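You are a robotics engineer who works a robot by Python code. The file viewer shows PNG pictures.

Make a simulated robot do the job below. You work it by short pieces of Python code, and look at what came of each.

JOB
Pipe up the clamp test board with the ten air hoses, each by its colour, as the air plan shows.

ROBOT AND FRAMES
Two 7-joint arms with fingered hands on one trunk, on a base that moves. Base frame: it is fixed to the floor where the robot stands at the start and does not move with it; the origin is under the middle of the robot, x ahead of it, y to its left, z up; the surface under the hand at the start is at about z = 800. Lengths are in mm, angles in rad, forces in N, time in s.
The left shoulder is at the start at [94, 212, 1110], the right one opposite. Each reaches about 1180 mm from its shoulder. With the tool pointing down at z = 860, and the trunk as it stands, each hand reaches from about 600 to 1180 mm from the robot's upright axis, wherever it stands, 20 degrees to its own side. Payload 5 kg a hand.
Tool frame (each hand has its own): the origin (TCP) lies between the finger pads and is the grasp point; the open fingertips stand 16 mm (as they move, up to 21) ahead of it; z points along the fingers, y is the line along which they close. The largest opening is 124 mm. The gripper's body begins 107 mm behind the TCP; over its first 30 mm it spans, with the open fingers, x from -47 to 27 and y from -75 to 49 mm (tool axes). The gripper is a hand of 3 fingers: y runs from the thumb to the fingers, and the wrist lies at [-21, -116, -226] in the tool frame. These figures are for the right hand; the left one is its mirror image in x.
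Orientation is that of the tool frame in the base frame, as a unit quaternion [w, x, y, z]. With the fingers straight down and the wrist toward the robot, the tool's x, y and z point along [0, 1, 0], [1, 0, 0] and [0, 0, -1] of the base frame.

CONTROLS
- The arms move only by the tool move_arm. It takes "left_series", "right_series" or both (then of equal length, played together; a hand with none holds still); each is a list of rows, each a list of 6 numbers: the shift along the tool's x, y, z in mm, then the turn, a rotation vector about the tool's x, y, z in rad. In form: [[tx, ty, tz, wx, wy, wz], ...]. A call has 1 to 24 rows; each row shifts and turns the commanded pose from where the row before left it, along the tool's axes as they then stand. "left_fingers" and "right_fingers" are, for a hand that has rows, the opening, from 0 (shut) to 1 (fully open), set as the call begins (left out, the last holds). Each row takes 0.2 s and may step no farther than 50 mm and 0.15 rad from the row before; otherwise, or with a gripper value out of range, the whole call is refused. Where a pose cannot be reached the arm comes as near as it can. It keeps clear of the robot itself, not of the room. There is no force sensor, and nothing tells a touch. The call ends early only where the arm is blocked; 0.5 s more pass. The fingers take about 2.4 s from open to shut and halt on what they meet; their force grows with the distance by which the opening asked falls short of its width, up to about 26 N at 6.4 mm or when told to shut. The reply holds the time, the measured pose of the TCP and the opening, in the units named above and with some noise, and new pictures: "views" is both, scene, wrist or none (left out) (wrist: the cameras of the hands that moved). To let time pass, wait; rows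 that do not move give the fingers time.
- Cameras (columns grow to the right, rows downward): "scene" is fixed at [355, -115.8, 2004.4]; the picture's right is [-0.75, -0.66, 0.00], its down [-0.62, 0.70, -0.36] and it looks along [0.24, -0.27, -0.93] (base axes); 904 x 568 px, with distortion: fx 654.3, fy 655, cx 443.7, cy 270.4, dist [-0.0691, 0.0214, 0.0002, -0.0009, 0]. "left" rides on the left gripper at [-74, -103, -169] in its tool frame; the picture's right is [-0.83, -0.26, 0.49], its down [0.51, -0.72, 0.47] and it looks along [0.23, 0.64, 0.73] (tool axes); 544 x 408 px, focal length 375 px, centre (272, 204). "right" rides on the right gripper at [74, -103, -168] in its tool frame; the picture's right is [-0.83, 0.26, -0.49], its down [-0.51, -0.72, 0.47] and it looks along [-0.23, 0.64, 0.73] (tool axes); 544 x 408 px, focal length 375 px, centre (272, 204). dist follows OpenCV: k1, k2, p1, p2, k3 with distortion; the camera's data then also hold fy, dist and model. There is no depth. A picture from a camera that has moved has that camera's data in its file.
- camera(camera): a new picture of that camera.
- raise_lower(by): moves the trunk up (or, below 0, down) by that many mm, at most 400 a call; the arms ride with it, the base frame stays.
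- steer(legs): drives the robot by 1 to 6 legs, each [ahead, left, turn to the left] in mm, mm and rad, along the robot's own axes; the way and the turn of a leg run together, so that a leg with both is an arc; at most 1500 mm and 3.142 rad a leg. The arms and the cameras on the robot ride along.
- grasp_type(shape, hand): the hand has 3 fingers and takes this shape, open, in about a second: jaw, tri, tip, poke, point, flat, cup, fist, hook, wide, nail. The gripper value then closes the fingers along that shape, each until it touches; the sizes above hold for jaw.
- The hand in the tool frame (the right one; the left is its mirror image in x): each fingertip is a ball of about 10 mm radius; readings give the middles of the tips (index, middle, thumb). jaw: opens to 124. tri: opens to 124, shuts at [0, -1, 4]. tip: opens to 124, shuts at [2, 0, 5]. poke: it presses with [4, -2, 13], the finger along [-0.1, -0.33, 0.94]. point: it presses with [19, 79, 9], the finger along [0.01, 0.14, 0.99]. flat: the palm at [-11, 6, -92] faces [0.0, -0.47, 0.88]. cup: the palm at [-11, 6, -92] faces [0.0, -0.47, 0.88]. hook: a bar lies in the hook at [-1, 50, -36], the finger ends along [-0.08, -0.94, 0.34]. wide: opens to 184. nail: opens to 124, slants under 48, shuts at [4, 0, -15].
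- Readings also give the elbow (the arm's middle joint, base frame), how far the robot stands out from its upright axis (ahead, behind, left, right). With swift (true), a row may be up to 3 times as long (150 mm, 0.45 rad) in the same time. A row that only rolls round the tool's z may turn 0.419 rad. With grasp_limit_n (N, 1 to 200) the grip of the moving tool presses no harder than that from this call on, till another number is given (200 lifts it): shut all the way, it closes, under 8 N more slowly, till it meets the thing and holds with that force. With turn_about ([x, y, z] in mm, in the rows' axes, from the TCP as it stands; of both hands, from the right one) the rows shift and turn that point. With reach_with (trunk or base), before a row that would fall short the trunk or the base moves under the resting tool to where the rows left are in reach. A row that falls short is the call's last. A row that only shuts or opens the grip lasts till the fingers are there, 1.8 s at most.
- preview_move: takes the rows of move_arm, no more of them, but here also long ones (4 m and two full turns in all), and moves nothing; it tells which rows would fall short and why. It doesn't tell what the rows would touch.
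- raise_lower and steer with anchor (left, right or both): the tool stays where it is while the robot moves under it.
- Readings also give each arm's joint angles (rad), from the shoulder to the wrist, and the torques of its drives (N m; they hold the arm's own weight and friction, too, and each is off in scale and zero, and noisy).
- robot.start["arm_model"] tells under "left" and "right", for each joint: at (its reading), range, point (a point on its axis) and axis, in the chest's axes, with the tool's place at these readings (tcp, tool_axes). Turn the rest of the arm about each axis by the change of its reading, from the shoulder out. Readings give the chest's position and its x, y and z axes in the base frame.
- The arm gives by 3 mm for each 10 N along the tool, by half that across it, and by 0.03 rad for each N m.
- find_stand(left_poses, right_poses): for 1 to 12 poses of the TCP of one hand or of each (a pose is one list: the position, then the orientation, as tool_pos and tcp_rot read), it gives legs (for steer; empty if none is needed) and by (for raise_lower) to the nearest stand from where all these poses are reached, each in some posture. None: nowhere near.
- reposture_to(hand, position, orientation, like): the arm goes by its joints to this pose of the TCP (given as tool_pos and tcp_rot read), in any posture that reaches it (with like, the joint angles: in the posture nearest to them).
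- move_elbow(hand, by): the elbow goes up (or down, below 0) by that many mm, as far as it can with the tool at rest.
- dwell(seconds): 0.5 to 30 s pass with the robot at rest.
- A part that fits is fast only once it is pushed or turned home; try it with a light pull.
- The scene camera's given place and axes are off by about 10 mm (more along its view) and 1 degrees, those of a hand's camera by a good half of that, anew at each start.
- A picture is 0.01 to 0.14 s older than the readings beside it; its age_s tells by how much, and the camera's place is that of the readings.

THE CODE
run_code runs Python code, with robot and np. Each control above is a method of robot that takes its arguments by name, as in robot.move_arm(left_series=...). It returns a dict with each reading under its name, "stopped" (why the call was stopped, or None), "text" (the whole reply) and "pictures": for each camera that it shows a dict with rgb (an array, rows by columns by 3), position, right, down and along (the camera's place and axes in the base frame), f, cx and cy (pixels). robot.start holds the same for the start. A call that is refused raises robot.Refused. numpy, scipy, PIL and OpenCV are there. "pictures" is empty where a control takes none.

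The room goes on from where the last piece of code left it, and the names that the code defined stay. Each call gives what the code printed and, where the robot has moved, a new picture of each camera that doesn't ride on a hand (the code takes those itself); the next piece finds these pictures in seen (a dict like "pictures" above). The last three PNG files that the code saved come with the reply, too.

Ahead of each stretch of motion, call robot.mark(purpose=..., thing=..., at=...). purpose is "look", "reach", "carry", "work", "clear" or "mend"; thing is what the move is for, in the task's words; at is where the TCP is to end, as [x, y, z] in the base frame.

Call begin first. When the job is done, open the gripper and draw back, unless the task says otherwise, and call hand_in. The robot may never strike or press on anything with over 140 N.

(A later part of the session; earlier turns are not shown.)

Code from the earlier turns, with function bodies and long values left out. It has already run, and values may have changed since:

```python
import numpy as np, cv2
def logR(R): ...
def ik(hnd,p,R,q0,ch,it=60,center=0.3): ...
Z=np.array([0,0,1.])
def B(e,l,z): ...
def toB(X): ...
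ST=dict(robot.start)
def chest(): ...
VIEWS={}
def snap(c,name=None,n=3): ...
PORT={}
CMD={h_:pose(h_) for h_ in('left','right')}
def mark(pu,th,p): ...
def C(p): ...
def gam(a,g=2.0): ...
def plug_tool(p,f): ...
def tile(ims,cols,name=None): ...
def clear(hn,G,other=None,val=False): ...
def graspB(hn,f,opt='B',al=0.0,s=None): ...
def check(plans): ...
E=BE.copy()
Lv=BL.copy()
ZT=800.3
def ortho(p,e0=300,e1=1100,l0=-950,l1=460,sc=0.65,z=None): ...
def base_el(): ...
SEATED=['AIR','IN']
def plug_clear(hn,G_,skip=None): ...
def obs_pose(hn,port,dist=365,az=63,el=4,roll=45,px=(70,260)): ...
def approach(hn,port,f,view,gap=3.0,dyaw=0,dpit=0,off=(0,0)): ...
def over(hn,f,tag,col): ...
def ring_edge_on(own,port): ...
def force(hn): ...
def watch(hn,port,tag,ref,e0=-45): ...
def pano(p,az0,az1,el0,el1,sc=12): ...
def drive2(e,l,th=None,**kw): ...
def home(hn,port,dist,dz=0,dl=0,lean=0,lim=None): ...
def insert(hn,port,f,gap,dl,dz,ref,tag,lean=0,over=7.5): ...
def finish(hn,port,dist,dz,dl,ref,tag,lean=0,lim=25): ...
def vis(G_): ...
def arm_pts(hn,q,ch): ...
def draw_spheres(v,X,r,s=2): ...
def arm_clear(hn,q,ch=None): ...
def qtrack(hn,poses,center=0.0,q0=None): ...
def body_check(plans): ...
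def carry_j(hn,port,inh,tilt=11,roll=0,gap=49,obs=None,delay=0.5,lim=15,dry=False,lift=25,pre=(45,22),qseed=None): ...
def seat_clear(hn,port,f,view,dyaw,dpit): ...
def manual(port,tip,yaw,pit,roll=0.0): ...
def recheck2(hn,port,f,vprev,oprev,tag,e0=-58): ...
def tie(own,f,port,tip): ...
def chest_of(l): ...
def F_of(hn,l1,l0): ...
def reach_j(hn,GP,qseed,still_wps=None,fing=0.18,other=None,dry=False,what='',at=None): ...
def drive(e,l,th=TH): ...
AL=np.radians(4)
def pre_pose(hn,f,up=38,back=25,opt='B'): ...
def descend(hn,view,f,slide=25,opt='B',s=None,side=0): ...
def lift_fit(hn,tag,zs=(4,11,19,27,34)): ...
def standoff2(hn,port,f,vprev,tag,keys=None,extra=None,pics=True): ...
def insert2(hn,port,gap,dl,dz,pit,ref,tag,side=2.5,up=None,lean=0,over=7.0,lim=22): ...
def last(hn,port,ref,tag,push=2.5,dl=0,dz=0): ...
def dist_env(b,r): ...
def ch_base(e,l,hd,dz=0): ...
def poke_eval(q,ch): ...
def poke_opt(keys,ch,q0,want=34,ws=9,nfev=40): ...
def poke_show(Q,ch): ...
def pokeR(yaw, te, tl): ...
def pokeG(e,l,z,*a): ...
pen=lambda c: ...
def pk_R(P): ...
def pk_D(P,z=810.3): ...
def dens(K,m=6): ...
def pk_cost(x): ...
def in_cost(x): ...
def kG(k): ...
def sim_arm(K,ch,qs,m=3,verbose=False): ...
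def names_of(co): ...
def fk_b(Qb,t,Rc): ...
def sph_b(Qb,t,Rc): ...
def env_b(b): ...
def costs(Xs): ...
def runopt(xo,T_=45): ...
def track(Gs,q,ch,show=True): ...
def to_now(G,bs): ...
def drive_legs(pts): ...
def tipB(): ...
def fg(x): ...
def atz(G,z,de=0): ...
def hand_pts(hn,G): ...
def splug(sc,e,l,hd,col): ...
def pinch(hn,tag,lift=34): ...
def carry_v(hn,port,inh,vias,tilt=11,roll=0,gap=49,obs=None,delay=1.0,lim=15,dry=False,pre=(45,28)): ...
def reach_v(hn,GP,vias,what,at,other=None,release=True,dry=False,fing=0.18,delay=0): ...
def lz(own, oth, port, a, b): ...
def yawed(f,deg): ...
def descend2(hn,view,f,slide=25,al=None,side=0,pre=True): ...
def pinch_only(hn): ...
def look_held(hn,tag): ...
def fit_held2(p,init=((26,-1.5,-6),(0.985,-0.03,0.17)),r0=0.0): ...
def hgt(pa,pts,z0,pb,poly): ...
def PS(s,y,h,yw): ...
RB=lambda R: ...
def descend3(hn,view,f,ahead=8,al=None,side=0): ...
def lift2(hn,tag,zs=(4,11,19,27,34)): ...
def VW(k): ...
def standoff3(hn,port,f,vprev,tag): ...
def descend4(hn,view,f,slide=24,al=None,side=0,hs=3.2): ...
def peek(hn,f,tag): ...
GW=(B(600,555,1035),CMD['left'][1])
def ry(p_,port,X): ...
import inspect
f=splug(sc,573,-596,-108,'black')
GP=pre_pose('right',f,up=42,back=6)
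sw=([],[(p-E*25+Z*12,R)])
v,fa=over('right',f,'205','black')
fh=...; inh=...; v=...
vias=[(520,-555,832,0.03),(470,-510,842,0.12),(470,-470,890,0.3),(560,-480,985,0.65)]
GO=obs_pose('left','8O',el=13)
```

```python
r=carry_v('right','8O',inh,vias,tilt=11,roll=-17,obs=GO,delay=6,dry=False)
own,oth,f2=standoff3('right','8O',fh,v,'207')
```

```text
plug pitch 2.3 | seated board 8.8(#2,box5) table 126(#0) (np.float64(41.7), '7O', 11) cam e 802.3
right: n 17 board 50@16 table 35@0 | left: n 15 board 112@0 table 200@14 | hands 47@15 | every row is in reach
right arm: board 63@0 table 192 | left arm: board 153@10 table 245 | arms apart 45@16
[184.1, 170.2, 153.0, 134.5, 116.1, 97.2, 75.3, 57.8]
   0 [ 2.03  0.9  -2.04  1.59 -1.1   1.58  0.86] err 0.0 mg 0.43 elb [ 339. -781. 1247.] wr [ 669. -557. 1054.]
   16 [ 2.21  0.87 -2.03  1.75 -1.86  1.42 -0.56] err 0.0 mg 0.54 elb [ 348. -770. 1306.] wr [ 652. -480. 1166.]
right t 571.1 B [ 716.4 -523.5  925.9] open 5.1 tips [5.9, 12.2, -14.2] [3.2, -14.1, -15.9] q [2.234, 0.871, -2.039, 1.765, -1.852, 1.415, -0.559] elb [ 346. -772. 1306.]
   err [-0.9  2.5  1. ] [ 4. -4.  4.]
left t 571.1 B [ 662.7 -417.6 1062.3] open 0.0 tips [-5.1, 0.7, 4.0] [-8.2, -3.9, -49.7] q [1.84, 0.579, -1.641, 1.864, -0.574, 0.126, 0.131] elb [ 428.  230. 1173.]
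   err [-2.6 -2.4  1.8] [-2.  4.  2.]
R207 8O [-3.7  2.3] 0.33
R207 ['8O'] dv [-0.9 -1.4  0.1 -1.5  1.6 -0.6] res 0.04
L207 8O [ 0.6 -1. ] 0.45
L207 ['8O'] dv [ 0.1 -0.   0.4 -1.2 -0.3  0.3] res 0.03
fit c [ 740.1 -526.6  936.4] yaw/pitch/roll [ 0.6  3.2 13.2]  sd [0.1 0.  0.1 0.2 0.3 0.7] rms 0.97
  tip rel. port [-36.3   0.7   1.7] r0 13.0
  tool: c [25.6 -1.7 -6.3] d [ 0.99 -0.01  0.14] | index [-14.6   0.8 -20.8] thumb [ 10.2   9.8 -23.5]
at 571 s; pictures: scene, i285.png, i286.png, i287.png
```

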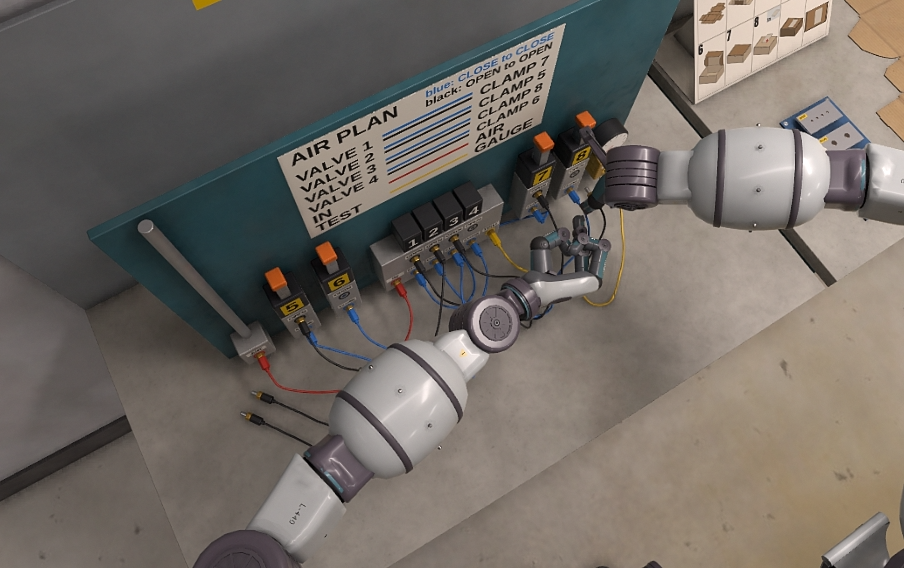

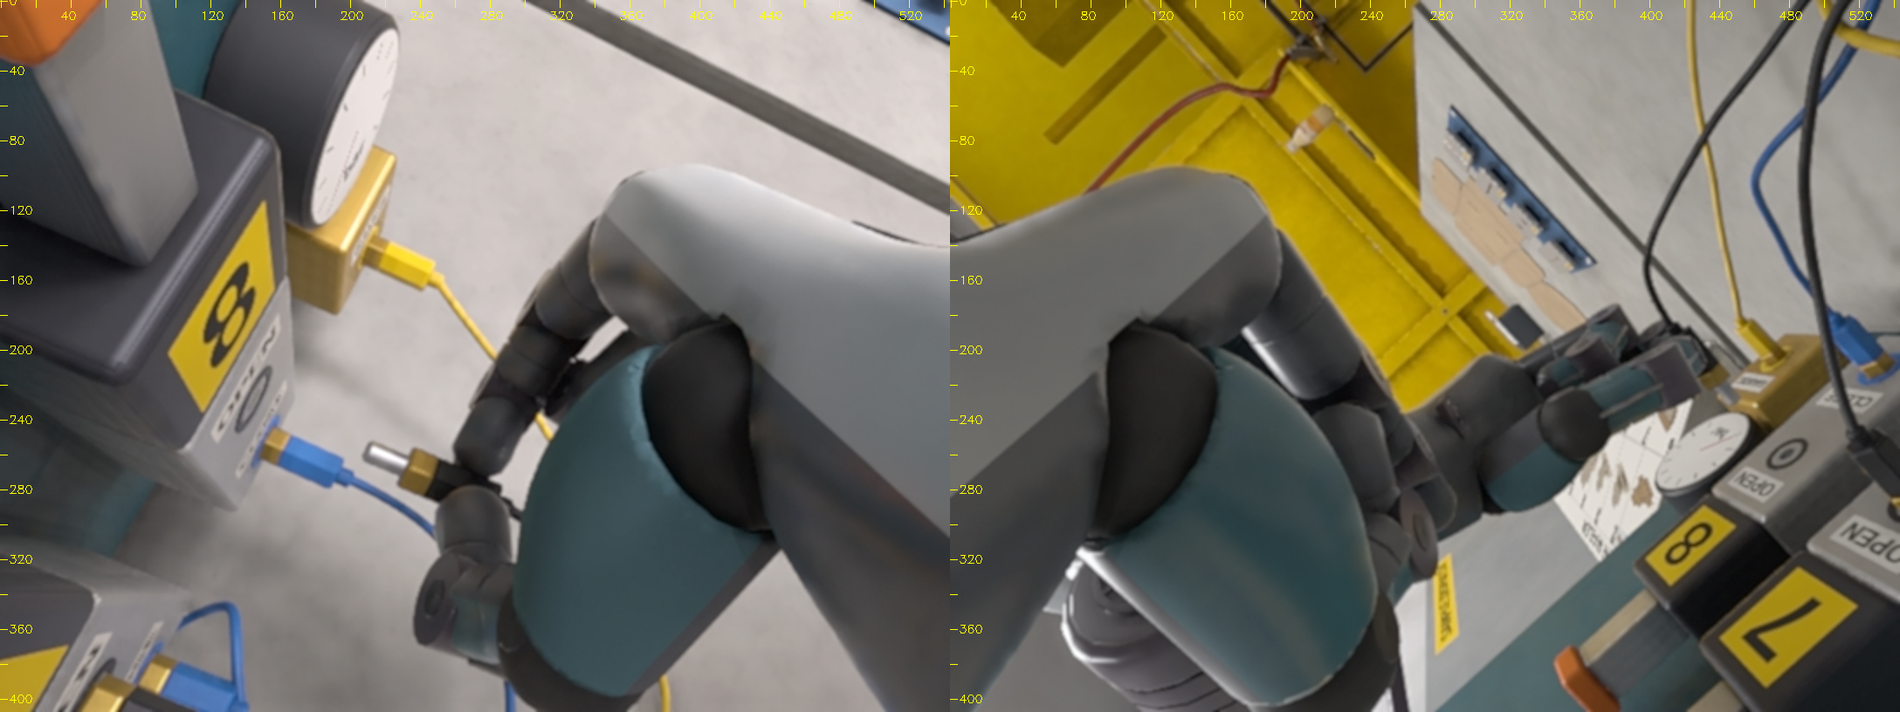

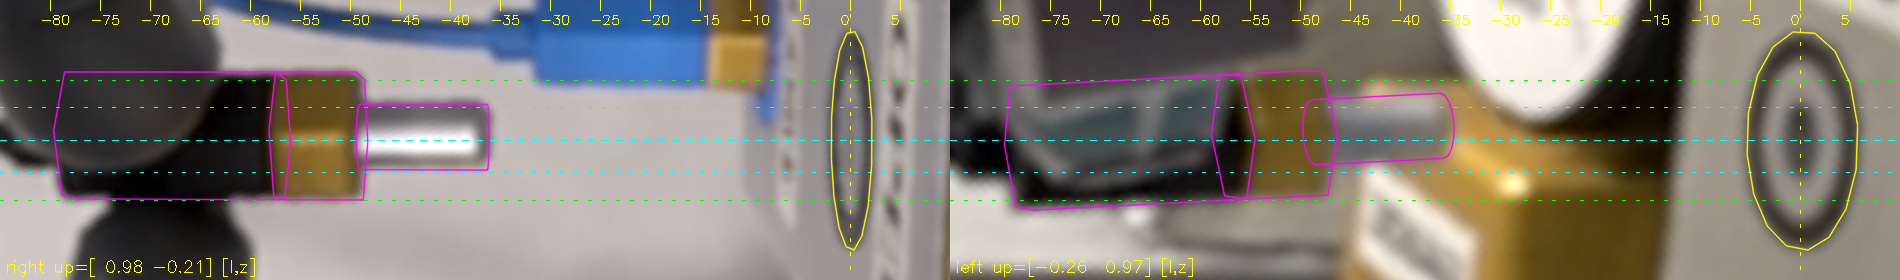

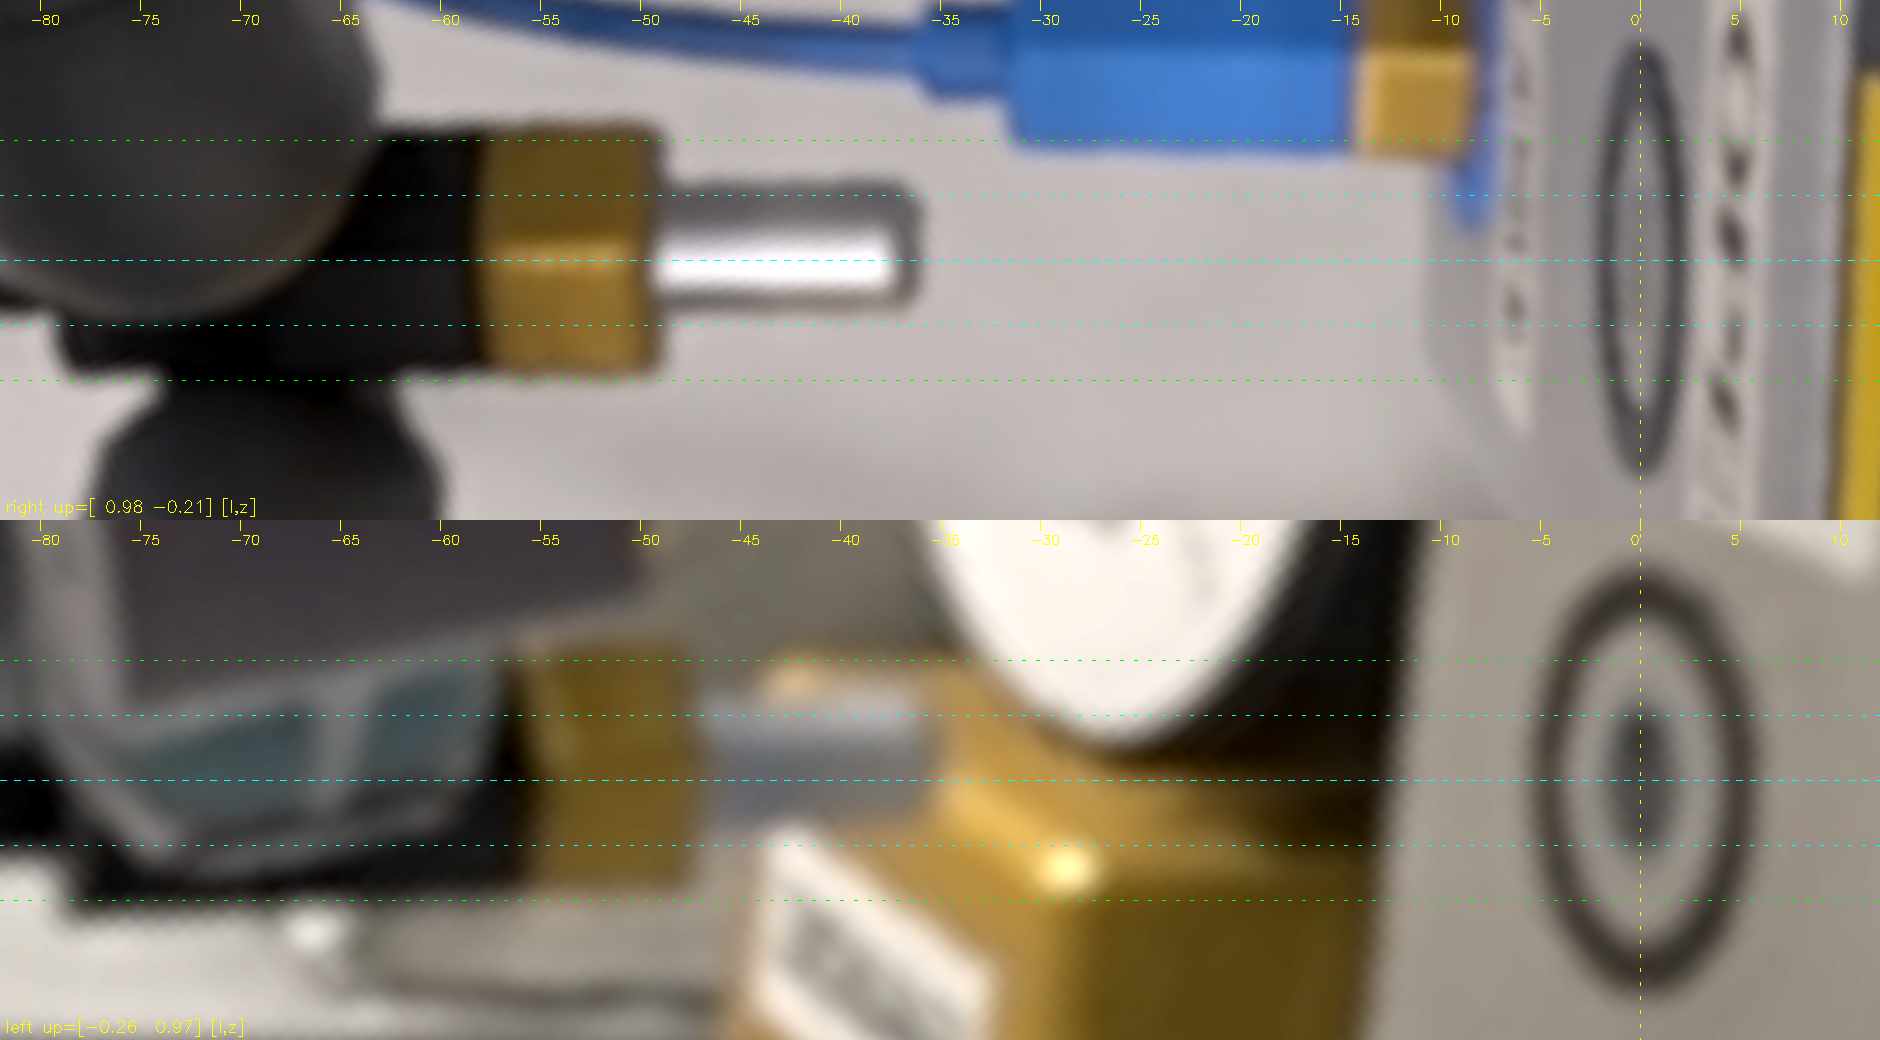

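```python
l_,z_=lz(own,oth,'8O',0.7,1.4);print(l_,z_)
```

```text
l,z [1.1  1.74]
1.098608745136688 1.7396700899475153
at 571 s; pictures: none, as the robot has not moved
```

```python
f2=manual('8O',(-36.3,0.95,1.7),0.6,3.2,f2[2])
seat_clear('right','8O',f2,own,-2.5,0)
approach('right','8O',f2,own,gap=6,dyaw=-2.5,dpit=0,off=(0,-0.4))
own2,oth2,fb=recheck2('right','8O',f2,own,oth,'208');oth2['mate']=own2
```

```text
seated: board 11.1(#19,box0) table 124(#0) (np.float64(39.6), '7O', 11) cam e 803.0
right t 572.2 B [ 745.8 -524.5  924.6] open 5.1 tips [5.9, 12.2, -14.2] [3.2, -14.1, -15.9] q [2.234, 0.817, -2.046, 1.667, -1.813, 1.405, -0.567] elb [ 365. -751. 1303.]
   err [-1.9  0.8  1.8] [ 7. -1.  7.]
  by readings [-7.1 -0.6  1.5]
  watcher shift [-0.22 -0.07] 1838 hand de,dz [-0.35  0.57] corr 0.06
  ring edge-on e,y,contrast [-1.2  -0.6   0.42]
at 572 s; pictures: scene, i288.png
```

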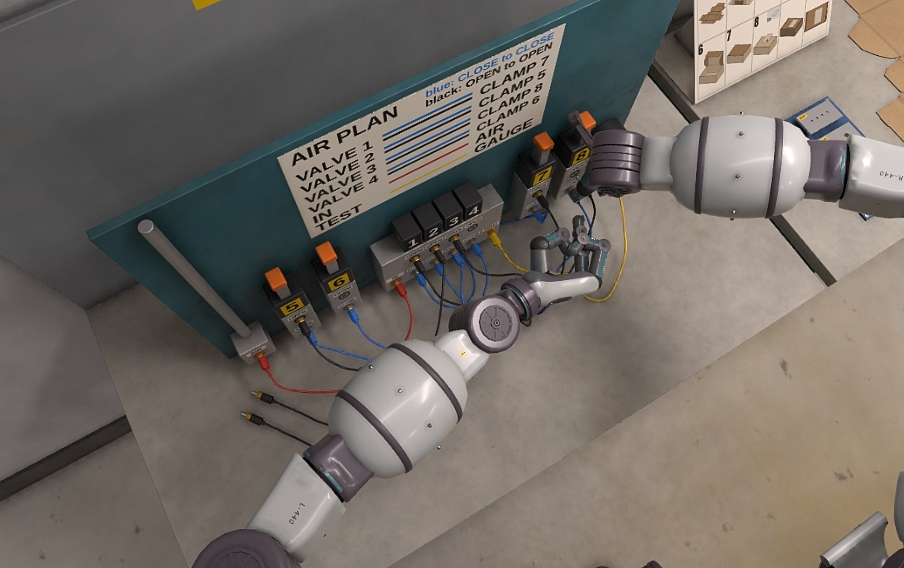

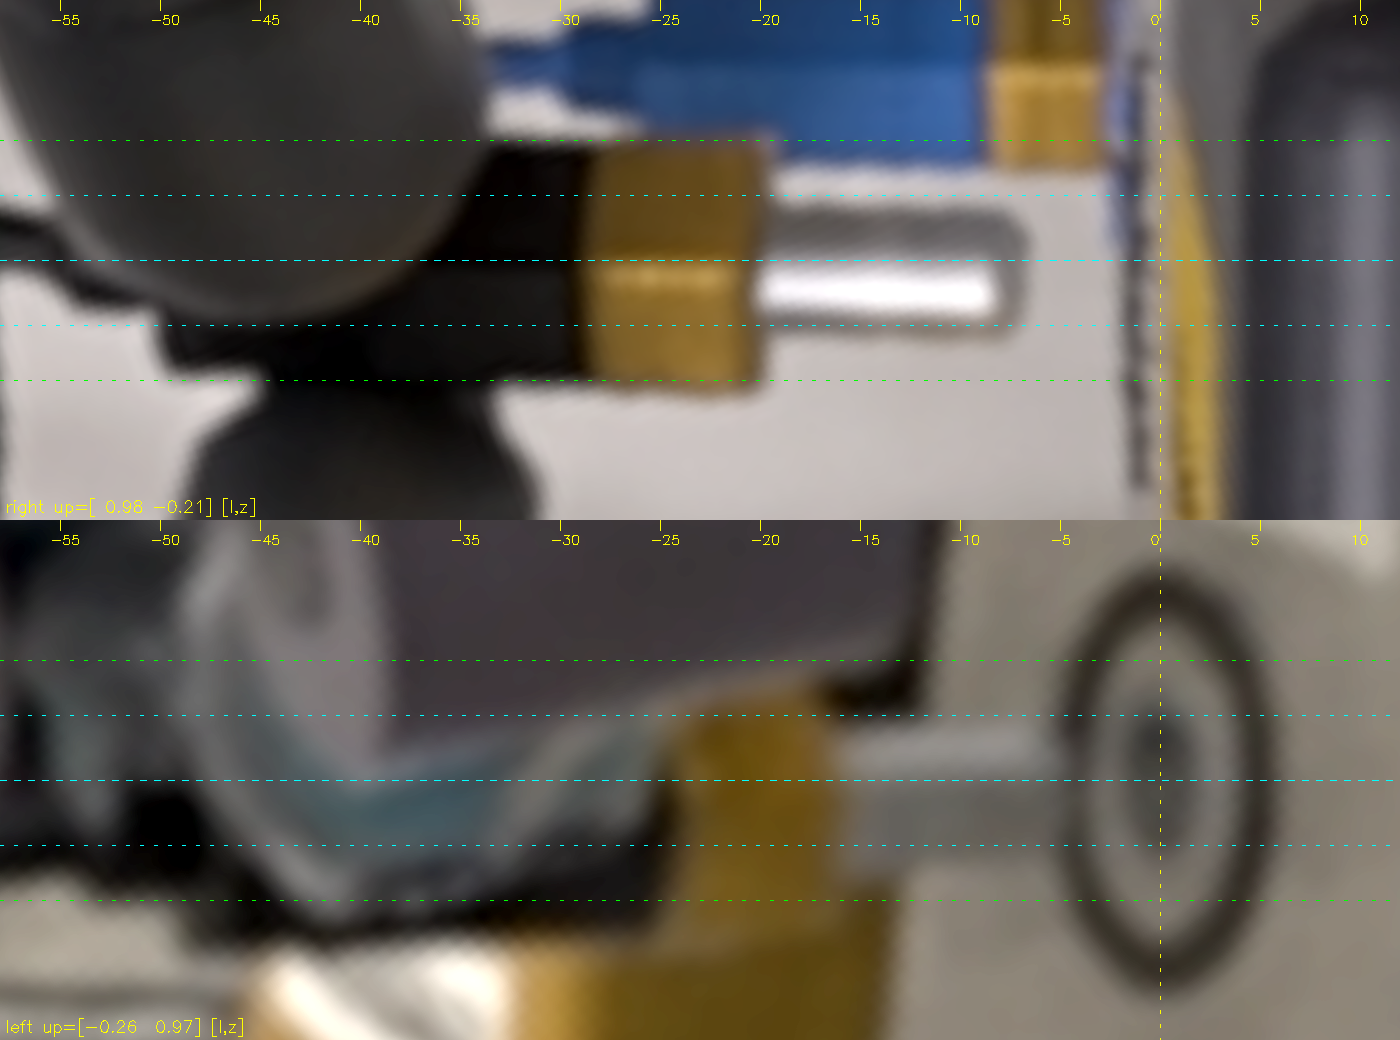

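```python
l_,z_=lz(own2,oth2,'8O',-0.05,-0.5)
insert2('right','8O',5.6,-l_+0.3,0.35,3.2,oth2,'209',side=2.2,over=9)
```

```text
l,z [-0.17 -0.56]
right t 573.4 B [ 756.5 -523.5  924.7] open 5.1 tips [5.9, 12.2, -14.2] [3.2, -14.1, -15.9] q [2.225, 0.799, -2.039, 1.634, -1.806, 1.405, -0.572] elb [ 372. -746. 1304.]
   err [-2.3  0.7  1.2] [ 2.  0. -3.]
hand pushes with [ 1.5 -0.   1.9] res [-0.4 -1.3 -0.1  0.9 -0.2  0.6  1.3] | full [ 1.5 -3.2  2.8] [0.93 0.06 0.33]
right t 574.8 B [ 767.8 -524.   925.1] open 3.8 tips [7.4, 12.1, -13.4] [-0.1, -13.2, -16.1] q [2.217, 0.778, -2.03, 1.587, -1.798, 1.405, -0.595] elb [ 376. -739. 1302.]
   err [-8.2 -1.3  0.6] [ 4.  1. -7.]
hand pushes with [15.3  3.   1.1] res [-0.2 -1.  -0.4  1.5 -0.3  0.5  1.5] | full [18.2  0.6  1.6] [0.72 0.75 0.13]
  camera e 806.1
at 575 s; pictures: scene, i289.png
```

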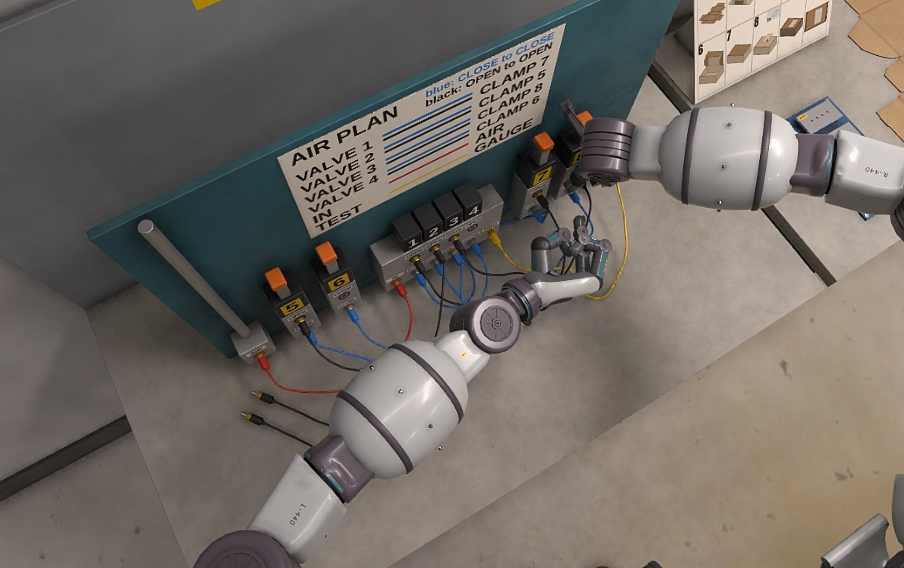

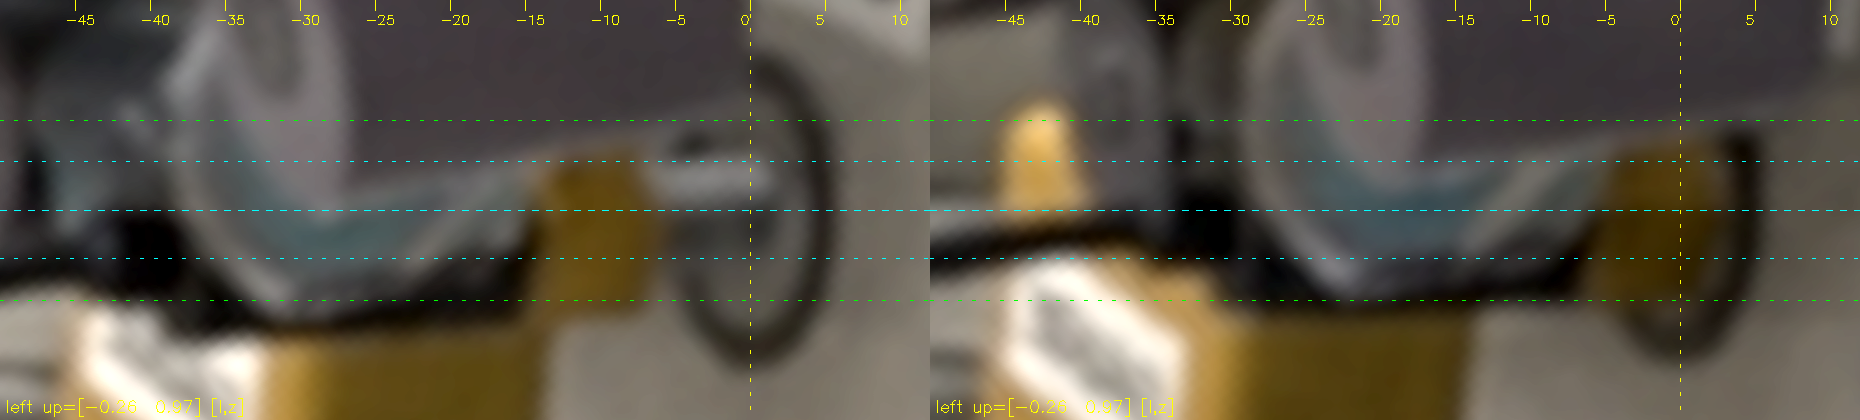

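```python
last('right','8O',oth2,'210',push=2.0)
```

```text
right t 575.7 B [ 773.  -524.1  926.1] open 3.8 tips [6.2, 11.9, -14.0] [-0.2, -13.3, -16.9] q [2.215, 0.773, -2.028, 1.578, -1.798, 1.403, -0.6] elb [ 381. -736. 1305.]
   err [-5.  -1.4  1.6] [ 5. -1. -7.]
hand pushes with [16.2  2.2 -2.7] res [-1.  -0.7  0.8  1.1 -0.6  0.5  0.7] | full [17.5  0.  -2.1] [0.71 0.4  0.13]
right t 576.6 B [ 770.2 -523.7  925.7] open 3.8 tips [6.2, 11.9, -14.0] [2.1, -14.2, -15.7] q [2.218, 0.784, -2.026, 1.6, -1.805, 1.405, -0.588] elb [ 377. -740. 1305.]
   err [ 3.5 -1.   1.2] [ 7. -5. -6.]
hand pushes with [-11.2   3.   -1. ] res [-0.3 -0.3  0.2  0.4  0.4  0.2  1.4] | full [-10.5   2.   -0.8] [0.19 0.12 0.16]
at 577 s; pictures: scene, i290.png
```

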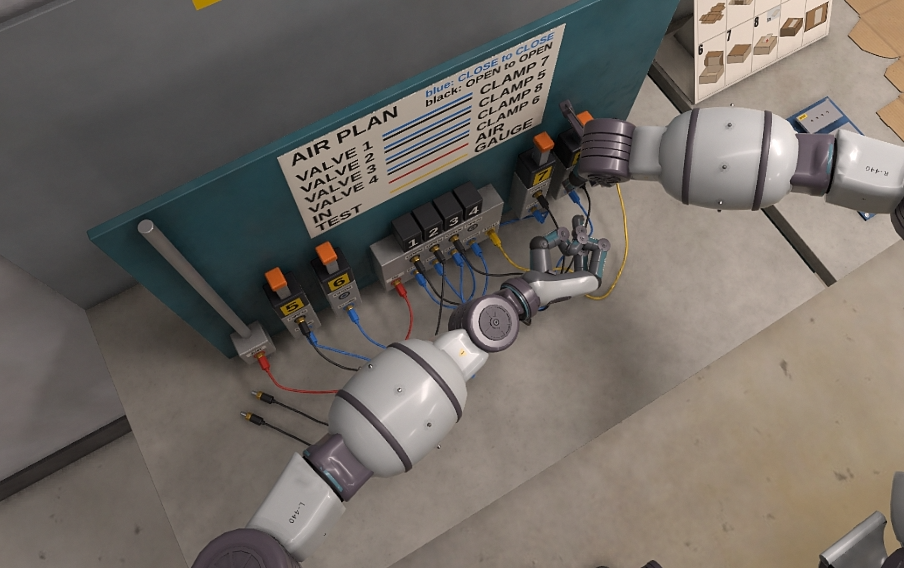

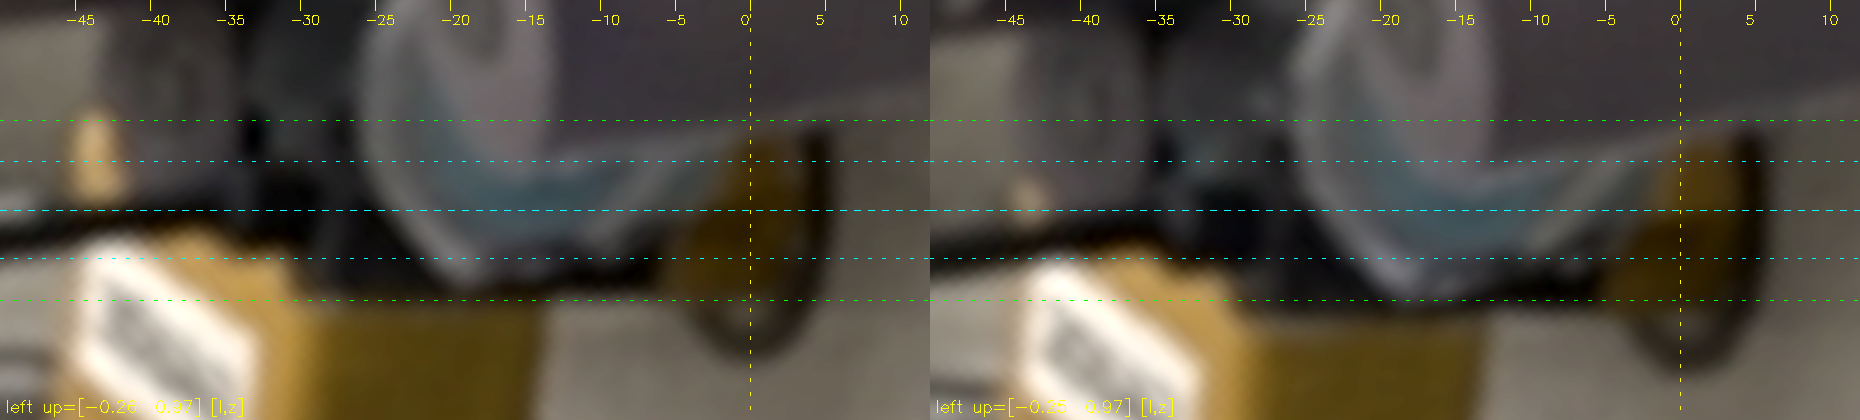

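```python
SEATED.append('8O')
sc2=snap('scene','211',n=5)
print([k for k,p in VIEWS.items() if p['cam']=='scene'][-12:])
tile([gam(ortho(VIEWS[k],380,820,-150,300,sc=2.0),1.4) for k in ['204','211']],2)
ks=[k for k,p in VIEWS.items() if p['cam']=='scene'][-8:-2]
tile([gam(ortho(VIEWS[k],380,820,-150,300,sc=1.4),1.4) for k in ks],3)
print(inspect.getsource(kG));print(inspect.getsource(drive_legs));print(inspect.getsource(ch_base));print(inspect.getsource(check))
```

```text
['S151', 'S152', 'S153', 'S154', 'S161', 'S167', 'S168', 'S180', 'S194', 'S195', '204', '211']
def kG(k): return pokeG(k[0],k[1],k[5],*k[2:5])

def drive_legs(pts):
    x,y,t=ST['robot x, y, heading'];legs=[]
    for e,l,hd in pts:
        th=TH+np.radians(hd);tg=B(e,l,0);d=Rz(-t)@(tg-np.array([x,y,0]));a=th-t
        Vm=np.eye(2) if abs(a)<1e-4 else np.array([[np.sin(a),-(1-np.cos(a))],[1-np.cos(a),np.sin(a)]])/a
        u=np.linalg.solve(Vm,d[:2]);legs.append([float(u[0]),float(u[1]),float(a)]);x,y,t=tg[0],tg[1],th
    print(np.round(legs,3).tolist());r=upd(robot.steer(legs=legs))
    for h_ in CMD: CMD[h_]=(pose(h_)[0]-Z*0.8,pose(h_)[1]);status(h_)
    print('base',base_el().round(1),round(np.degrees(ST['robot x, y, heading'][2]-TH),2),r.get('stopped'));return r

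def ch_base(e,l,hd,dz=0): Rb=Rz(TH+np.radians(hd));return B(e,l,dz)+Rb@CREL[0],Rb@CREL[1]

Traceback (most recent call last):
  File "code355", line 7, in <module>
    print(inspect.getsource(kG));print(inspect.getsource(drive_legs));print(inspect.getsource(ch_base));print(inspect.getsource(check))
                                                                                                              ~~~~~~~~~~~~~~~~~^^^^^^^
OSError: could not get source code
at 577 s; pictures: i291.png, i292.png
```

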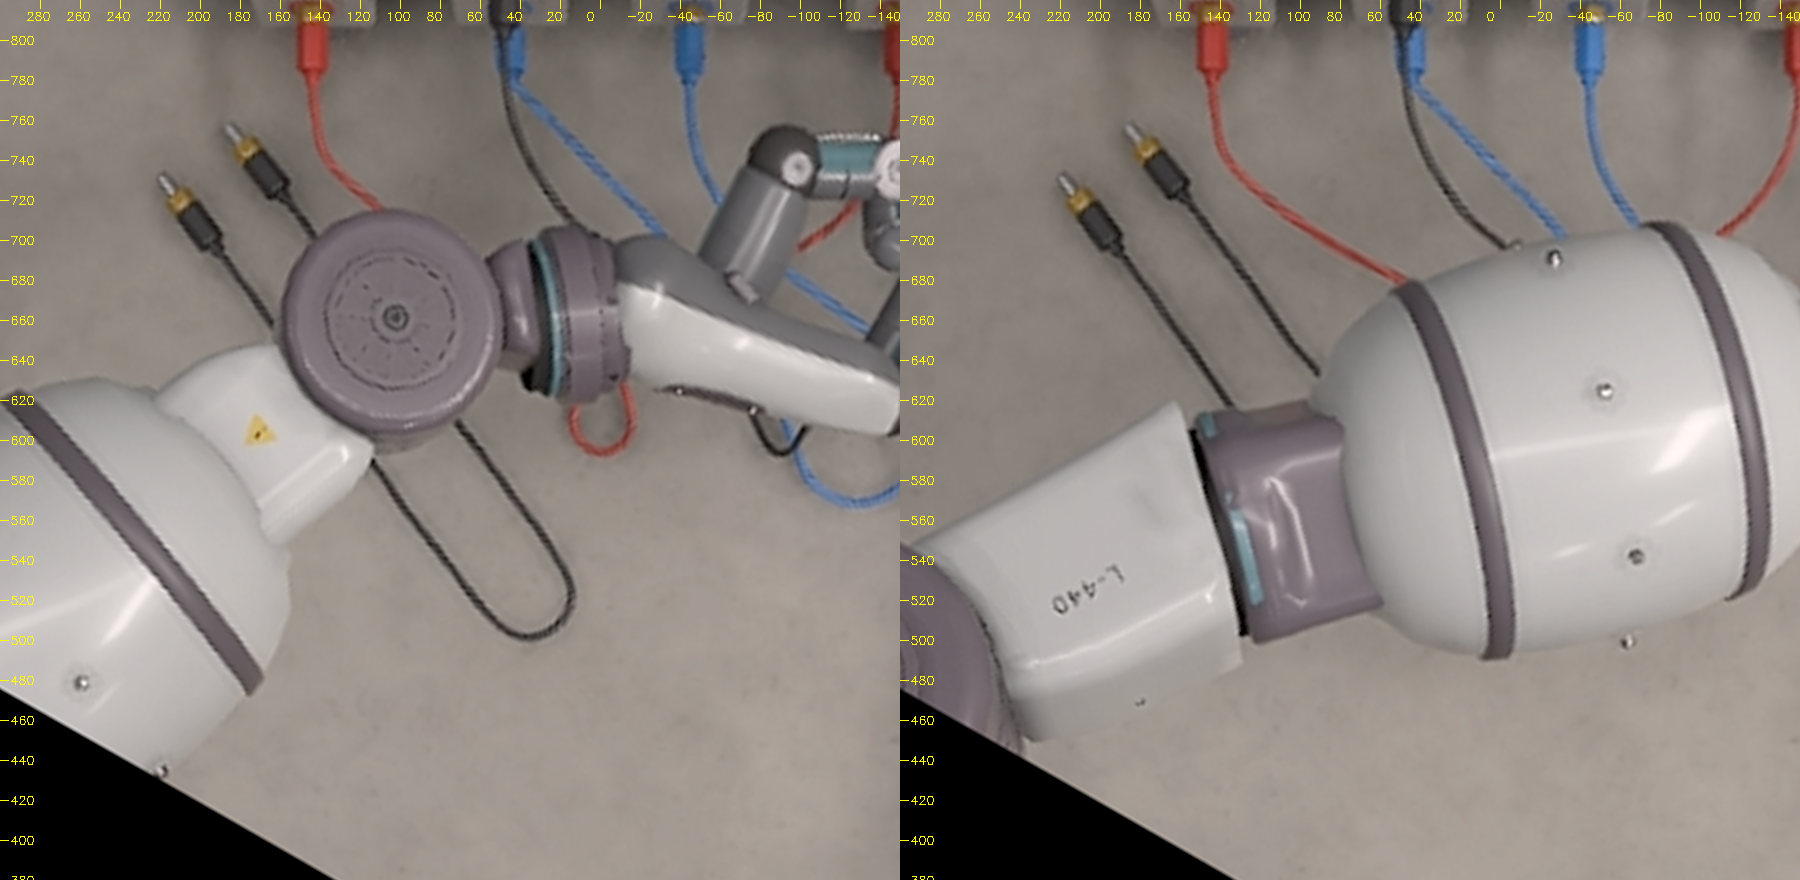

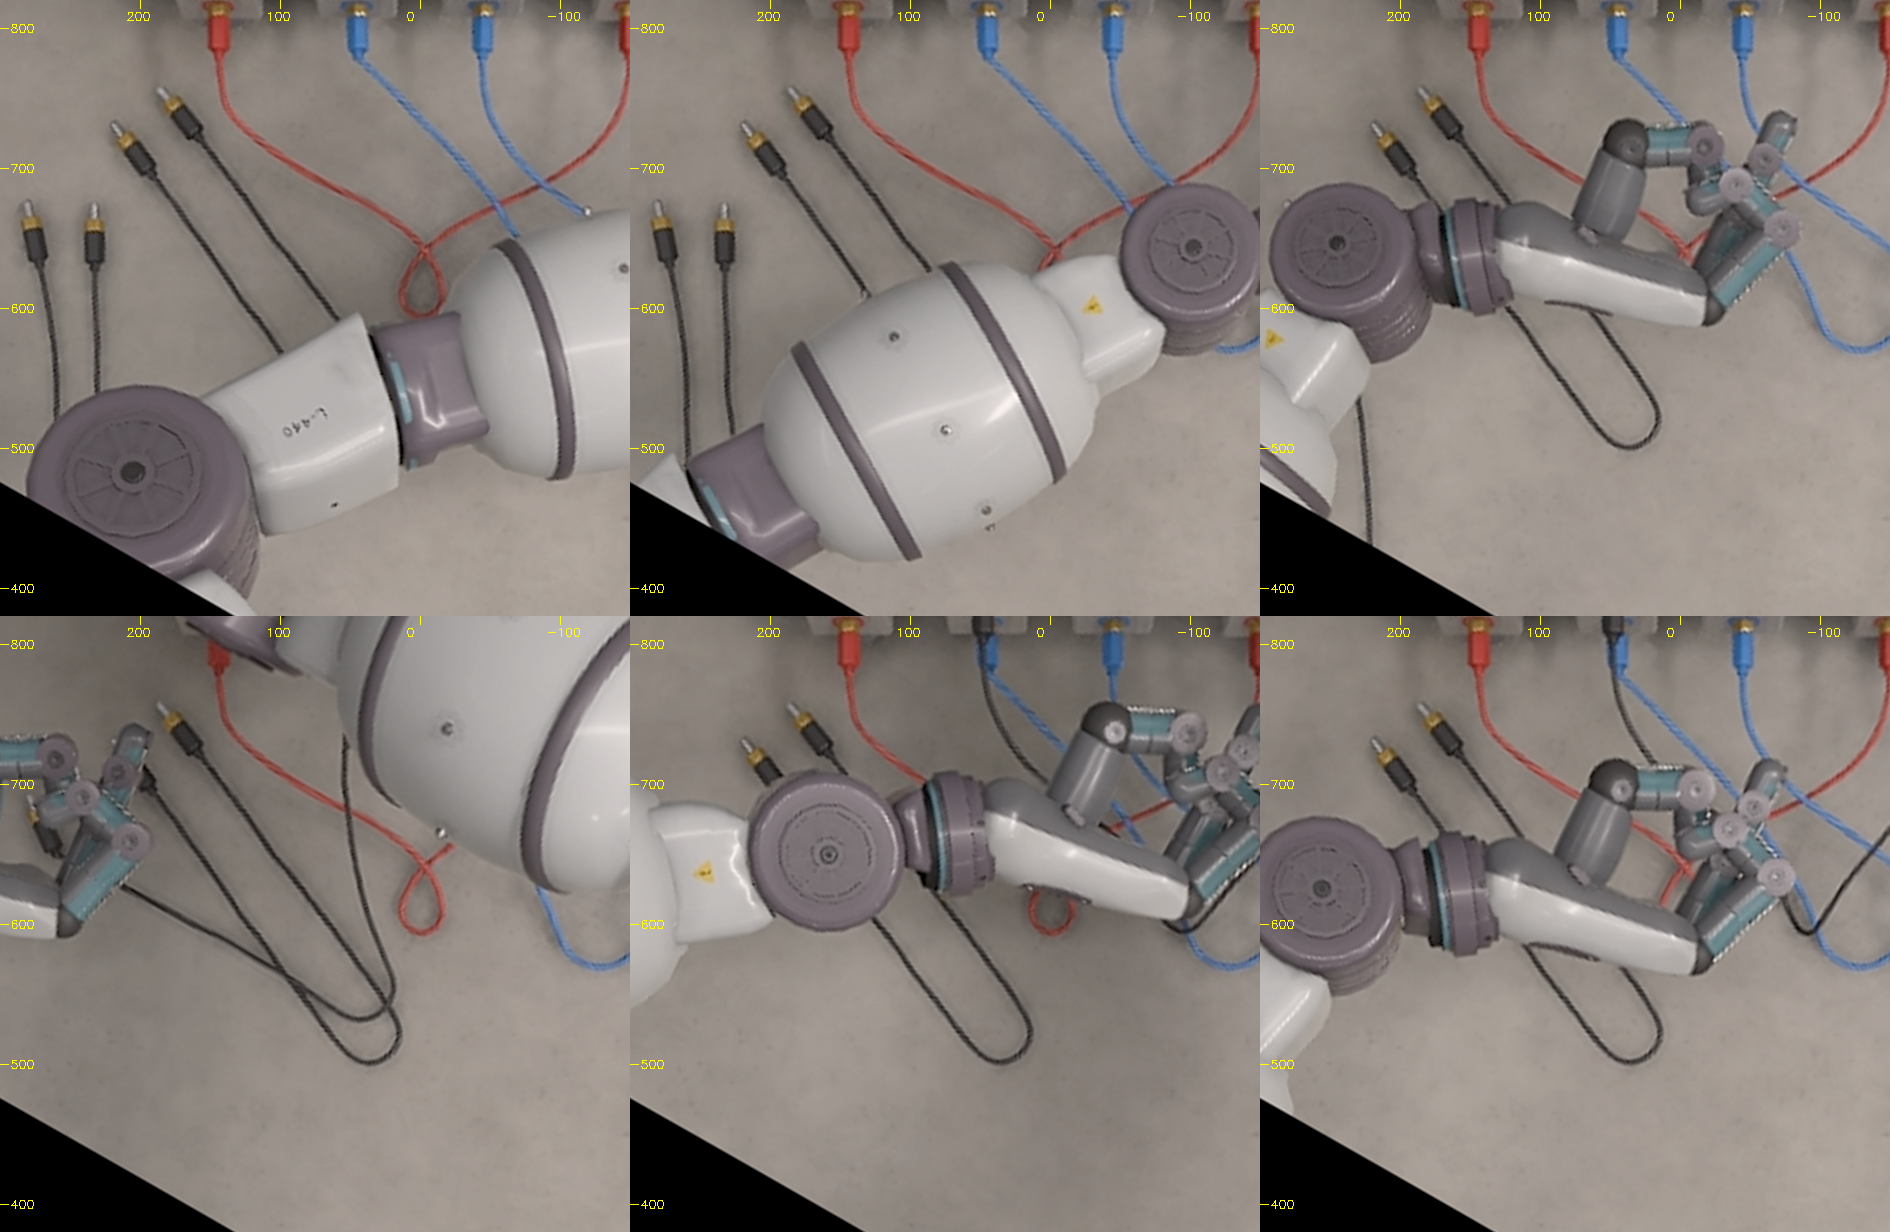

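```python
ql=np.array(ST['left_joint angles'])
for (e,l) in [(560,63),(480,0),(440,-20),(410,-40),(410,20),(410,80)]:
    out=[]
    for yaw,te,tl in [(-5,-8,12),(-5,-20,12),(-30,-15,12),(-45,-15,20),(20,-15,10)]:
        G=kG([e,l,yaw,te,tl,807]);q,err,mg,pts=ik('left',G[0],G[1],ql,chest(),center=0.05);out.append((round(float(err),1),round(float(mg),2)))
    print(e,l,out)
```

```text
560 63 [(0.0, 0.46), (0.0, 0.46), (0.0, 0.09), (0.0, 0.52), (0.0, 0.52)]
480 0 [(0.0, 0.24), (0.0, 0.01), (0.0, 0.3), (0.0, 0.3), (0.0, 0.42)]
440 -20 [(0.0, 0.12), (61.1, 0.0), (0.0, 0.21), (0.0, 0.21), (0.0, 0.35)]
410 -40 [(27.5, 0.0), (0.0, 0.01), (0.0, 0.14), (0.0, 0.14), (0.0, 0.28)]
410 20 [(0.0, 0.32), (0.0, 0.24), (0.0, 0.19), (0.0, 0.2), (0.0, 0.32)]
410 80 [(0.0, 0.39), (0.0, 0.31), (0.0, 0.26), (5.1, 0.0), (0.0, 0.38)]
at 577 s; pictures: none, as the robot has not moved
```

```python
fA1=splug(sc2,744,177,41,'black');fA2=splug(sc2,719,210,40,'black')
d2=fA2[1];n2=np.cross(Z,d2);print('twin offset along, left',((fA1[0]-fA2[0])@d2).round(1),((fA1[0]-fA2[0])@n2).round(1))
print(AL)
# red hose in 3D (approx): from the AIR plug's neck, drooping
q=C(sc2);cam=q['position']
def ray_at(e,l,z): X=B(e,l,ZT+2);return X+(cam-X)*(z-ZT-2)/(cam[2]-ZT-2)
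red=np.array([ray_at(*x) for x in [(780,143,875),(760,141,868),(742,135,855),(725,120,838),(708,98,820),(690,68,808),(672,38,803)]]);print(np.round([toB(x) for x in red]))
RED=np.concatenate([np.linspace(red[i],red[i+1],8) for i in range(len(red)-1)])
for dy in (0,-8,-15):
    G=graspB('right',yawed(fA2,dy),'B',al=AL);X,r=hand_pts('right',G)
    dr=(np.linalg.norm(X[:,None]-RED[None],axis=2)-r[:,None]-2)
    tw=fA1[0]+np.linspace(-32,12,12)[:,None]*fA1[1];dt=(np.linalg.norm(X[:,None]-tw[None],axis=2)-r[:,None]-6.5)
    print(dy,clear('right',G),plug_clear('right',G),'red',dr.min().round(1),np.unravel_index(dr.argmin(),dr.shape),'twin',dt.min().round(1),np.unravel_index(dt.argmin(),dt.shape))
G=graspB('right',fA2,'B',al=AL);X,r=hand_pts('right',G)
for i,(x,rr) in enumerate(zip(X,r)): print(i,toB(x).round(),rr)
```

```text
fit c [746.2 177.6 806.4] yaw/pitch/roll [37.7  0.  -0.7]  sd [0.2 0.2 0.1 0.6 0.3 2.4] rms 0.75
fit c [720.5 210.6 806.4] yaw/pitch/roll [36.8  0.  -1.3]  sd [0.3 0.2 0.1 0.6 0.3 2.3] rms 0.81
twin offset along, left 0.8 -41.8
0.06981317007977318
[[755. 135. 875.]
 [739. 134. 868.]
 [726. 130. 855.]
 [715. 117. 838.]
 [703.  97. 820.]
 [689.  68. 808.]
 [672.  38. 803.]]
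0 board 39.6(#2,box3) table -2(#10) (np.float64(19.3), 'AIR', 3) red 11.9 (np.int64(3), np.int64(7)) twin -4.9 (np.int64(1), np.int64(3))
-8 board 46.0(#2,box3) table -2(#10) (np.float64(22.2), 'AIR', 3) red 8.7 (np.int64(3), np.int64(10)) twin -4.8 (np.int64(1), np.int64(1))
-15 board 52.1(#2,box3) table -2(#10) (np.float64(26.1), 'AIR', 3) red 7.3 (np.int64(3), np.int64(12)) twin -4.3 (np.int64(1), np.int64(0))
0 [713. 185. 808.] 10.0
1 [724. 170. 816.] 11.0
2 [740. 152. 829.] 12.0
3 [735. 159. 862.] 12.0
4 [731. 168. 892.] 13.0
5 [709. 154. 824.] 11.0
6 [691. 178. 827.] 10.0
7 [708. 151. 857.] 12.0
8 [707. 150. 890.] 13.0
9 [692. 154. 903.] 14.0
10 [692. 210. 810.] 12.0
11 [679. 226. 821.] 14.0
12 [669. 236. 848.] 20.0
13 [669. 231. 883.] 27.0
14 [698. 178. 914.] 33.0
15 [674. 200. 932.] 34.0
16 [651. 220. 947.] 36.0
17 [622. 243. 976.] 45.0
18 [ 602.  266. 1017.] 60.0
19 [685. 321. 981.] 17.0
20 [667. 301. 984.] 9.0
21 [651. 280. 984.] 9.0
at 577 s; pictures: none, as the robot has not moved
```

```python
qr=np.array(ST['right_joint angles']);print(qr.round(2),ql.round(2))
def seatG(port,roll=-17,tilt=11):
    p,R=CMD['right'];return p+PORT[port]-PORT['8O'],R
GA=graspB('right',fA2,'B',al=AL)
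for bl in (40,70,100):
    ch=ch_base(-51,bl,0);print('base',bl)
    for nm,hn,G,q0 in [('pickA2','right',GA,[2.2,0.2,-1.9,1.5,-1.3,1.5,-0.8]),('6O','right',seatG('6O'),qr),('4O','right',seatG('4O'),qr),('obs6','left',obs_pose('left','6O',el=12),ql),('obs4','left',obs_pose('left','4O',el=13),ql),
                       ('drag0','left',kG([520,40,20,-15,10,807]),ql),('drag1','left',kG([440,140,20,-15,10,807]),ql),('drag1b','left',kG([440,140,-30,-15,12,807]),ql),('drag2','left',kG([450,220,-5,-8,12,807]),ql)]:
        q,err,mg,pts=ik(hn,G[0],G[1],q0,ch,center=0.1);print('  ',nm,round(float(err),1),round(float(mg),2),q.round(2),toB(pts[3]).round())
```

```text
(hn, port, gap, pit=6, roll=0, opt='B', inh=None)
[ 2.22  0.78 -2.03  1.6  -1.8   1.4  -0.59] [ 1.85  0.58 -1.64  1.87 -0.57  0.12  0.13]
base 40
   pickA2 0.0 0.36 [ 1.94 -0.04 -2.02  1.33 -2.04  1.56 -0.68] [ 493. -120. 1207.]
   6O 0.0 0.45 [ 2.1   0.44 -1.88  1.53 -1.79  1.55 -0.34] [ 466. -344. 1281.]
   4O 0.0 0.5 [ 2.03  0.86 -1.79  1.59 -1.93  1.51 -0.67] [ 358. -511. 1255.]
   obs6 0.0 0.59 [ 1.52  0.99 -1.27  1.92 -0.54  0.54 -0.03] [ 280.  632. 1127.]
   obs4 0.0 0.68 [ 1.83  0.52 -1.65  1.83 -0.63  0.11  0.18] [ 441.  461. 1173.]
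   drag0 0.0 0.08 [ 2.29  0.53 -2.48  1.99 -0.14  0.12  1.05] [ 434.  475. 1343.]
   drag1 47.1 0.0 [ 2.36  0.78 -2.57  2.19 -0.46  0.11  1.17] [ 361.  575. 1347.]
   drag1b 0.0 0.17 [ 1.41  1.19 -1.65  2.34  0.27 -0.44  0.68] [ 187.  683. 1136.]
   drag2 0.0 0.16 [ 2.18  1.16 -2.41  2.14 -0.83  0.25  1.72] [ 233.  680. 1267.]
base 70
   pickA2 0.0 0.42 [ 1.96  0.02 -2.03  1.4  -2.05  1.55 -0.67] [ 496. -118. 1212.]
   6O 0.0 0.46 [ 2.09  0.49 -1.87  1.55 -1.81  1.55 -0.37] [ 456. -338. 1279.]
   4O 0.0 0.51 [ 2.02  0.9  -1.77  1.58 -1.94  1.5  -0.72] [ 345. -494. 1252.]
   obs6 0.0 0.59 [ 1.55  0.94 -1.31  1.93 -0.58  0.48  0.  ] [ 298.  648. 1125.]
   obs4 0.0 0.72 [ 1.85  0.46 -1.67  1.8  -0.61  0.08  0.18] [ 454.  464. 1178.]
   drag0 0.0 0.1 [ 2.28  0.47 -2.47  1.98 -0.03  0.09  0.99] [ 447.  477. 1345.]
   drag1 39.5 0.0 [ 2.35  0.7  -2.57  2.19 -0.11  0.05  0.88] [ 386.  574. 1353.]
   drag1b 0.0 0.17 [ 1.39  1.13 -1.63  2.35  0.23 -0.51  0.71] [ 209.  698. 1117.]
   drag2 3.8 0.0 [ 2.3   1.01 -2.57  2.16 -0.33  0.12  1.3 ] [ 285.  678. 1303.]
base 100
   pickA2 0.0 0.47 [ 1.97  0.08 -2.04  1.46 -2.07  1.54 -0.67] [ 497. -116. 1217.]
   6O 0.0 0.46 [ 2.09  0.55 -1.86  1.57 -1.82  1.55 -0.4 ] [ 445. -331. 1276.]
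   4O 0.0 0.52 [ 2.01  0.93 -1.76  1.56 -1.95  1.49 -0.77] [ 332. -475. 1249.]
   obs6 0.0 0.58 [ 1.58  0.89 -1.35  1.93 -0.61  0.43  0.04] [ 317.  663. 1125.]
   obs4 0.0 0.75 [ 1.86  0.4  -1.69  1.76 -0.6   0.05  0.18] [ 466.  467. 1183.]
   drag0 0.0 0.11 [ 2.27  0.41 -2.45  1.96  0.06  0.06  0.94] [ 459.  480. 1345.]
   drag1 3.8 0.0 [ 2.32  0.64 -2.57  2.19  0.09  0.    0.73] [ 405.  580. 1349.]
   drag1b 0.0 0.17 [ 1.38  1.06 -1.62  2.35  0.21 -0.58  0.74] [ 231.  710. 1098.]
   drag2 0.2 0.0 [ 2.29  0.94 -2.57  2.18  0.06  0.05  0.96] [ 314.  686. 1308.]
at 577 s; pictures: none, as the robot has not moved
```

```python
print(toB(GW[0]),np.degrees(np.linalg.norm(logR(GW[1]@CMD['left'][1].T))))
be,bl=base_el()[:2];shift=95-bl;print(be,bl,shift)
GP=pre_pose('right',fA2,up=42,back=24);print(toB(GP[0]))
GS=(GP[0]-Lv*shift+Z*135-E*25,GP[1]);print(toB(GS[0]))
print([clear('right',(GS[0]+Lv*t*shift,GS[1]),val=True).round() for t in np.linspace(0,1,9)],[plug_clear('right',(GS[0]+Lv*t*shift,GS[1]))[0].round() for t in np.linspace(0,1,9)])
GWn=(B(600,500-shift,1035),GW[1])
ok=reach_v('right',GS,[(670,-420,990,0.25)],'left plug of the last black hose',fA2[0],other=GWn,release=True,dry=True)
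```

```text
[ 600.  555. 1035.] 9.02228302127698
-48.89352042865403 -214.67241010454228 309.6724101045423
[681.29 180.57 834.96]
[ 656.29 -129.1   969.96]
[np.float64(83.0), np.float64(86.0), np.float64(86.0), np.float64(81.0), np.float64(81.0), np.float64(81.0), np.float64(81.0), np.float64(86.0), np.float64(95.0)] [np.float64(80.0), np.float64(90.0), np.float64(112.0), np.float64(109.0), np.float64(92.0), np.float64(82.0), np.float64(80.0), np.float64(94.0), np.float64(117.0)]
right: n 17 board 8@0 table 125@0 | left: n 16 board 122@0 table 141@15 | hands 75@0 | every row is in reach
right arm: board 59@1 table 305 | left arm: board 164@1 table 180 | arms apart 67@0
   0 [ 2.22  0.78 -2.03  1.6  -1.81  1.41 -0.59] err 0.0 mg 0.54 elb [ 379. -740. 1303.] wr [ 706. -473. 1166.]
   16 [ 2.28  0.15 -1.98  1.72 -1.83  1.65 -0.63] err 0.0 mg 0.36 elb [ 486. -465. 1355.] wr [ 557.  -59. 1193.]
at 577 s; pictures: scene
```

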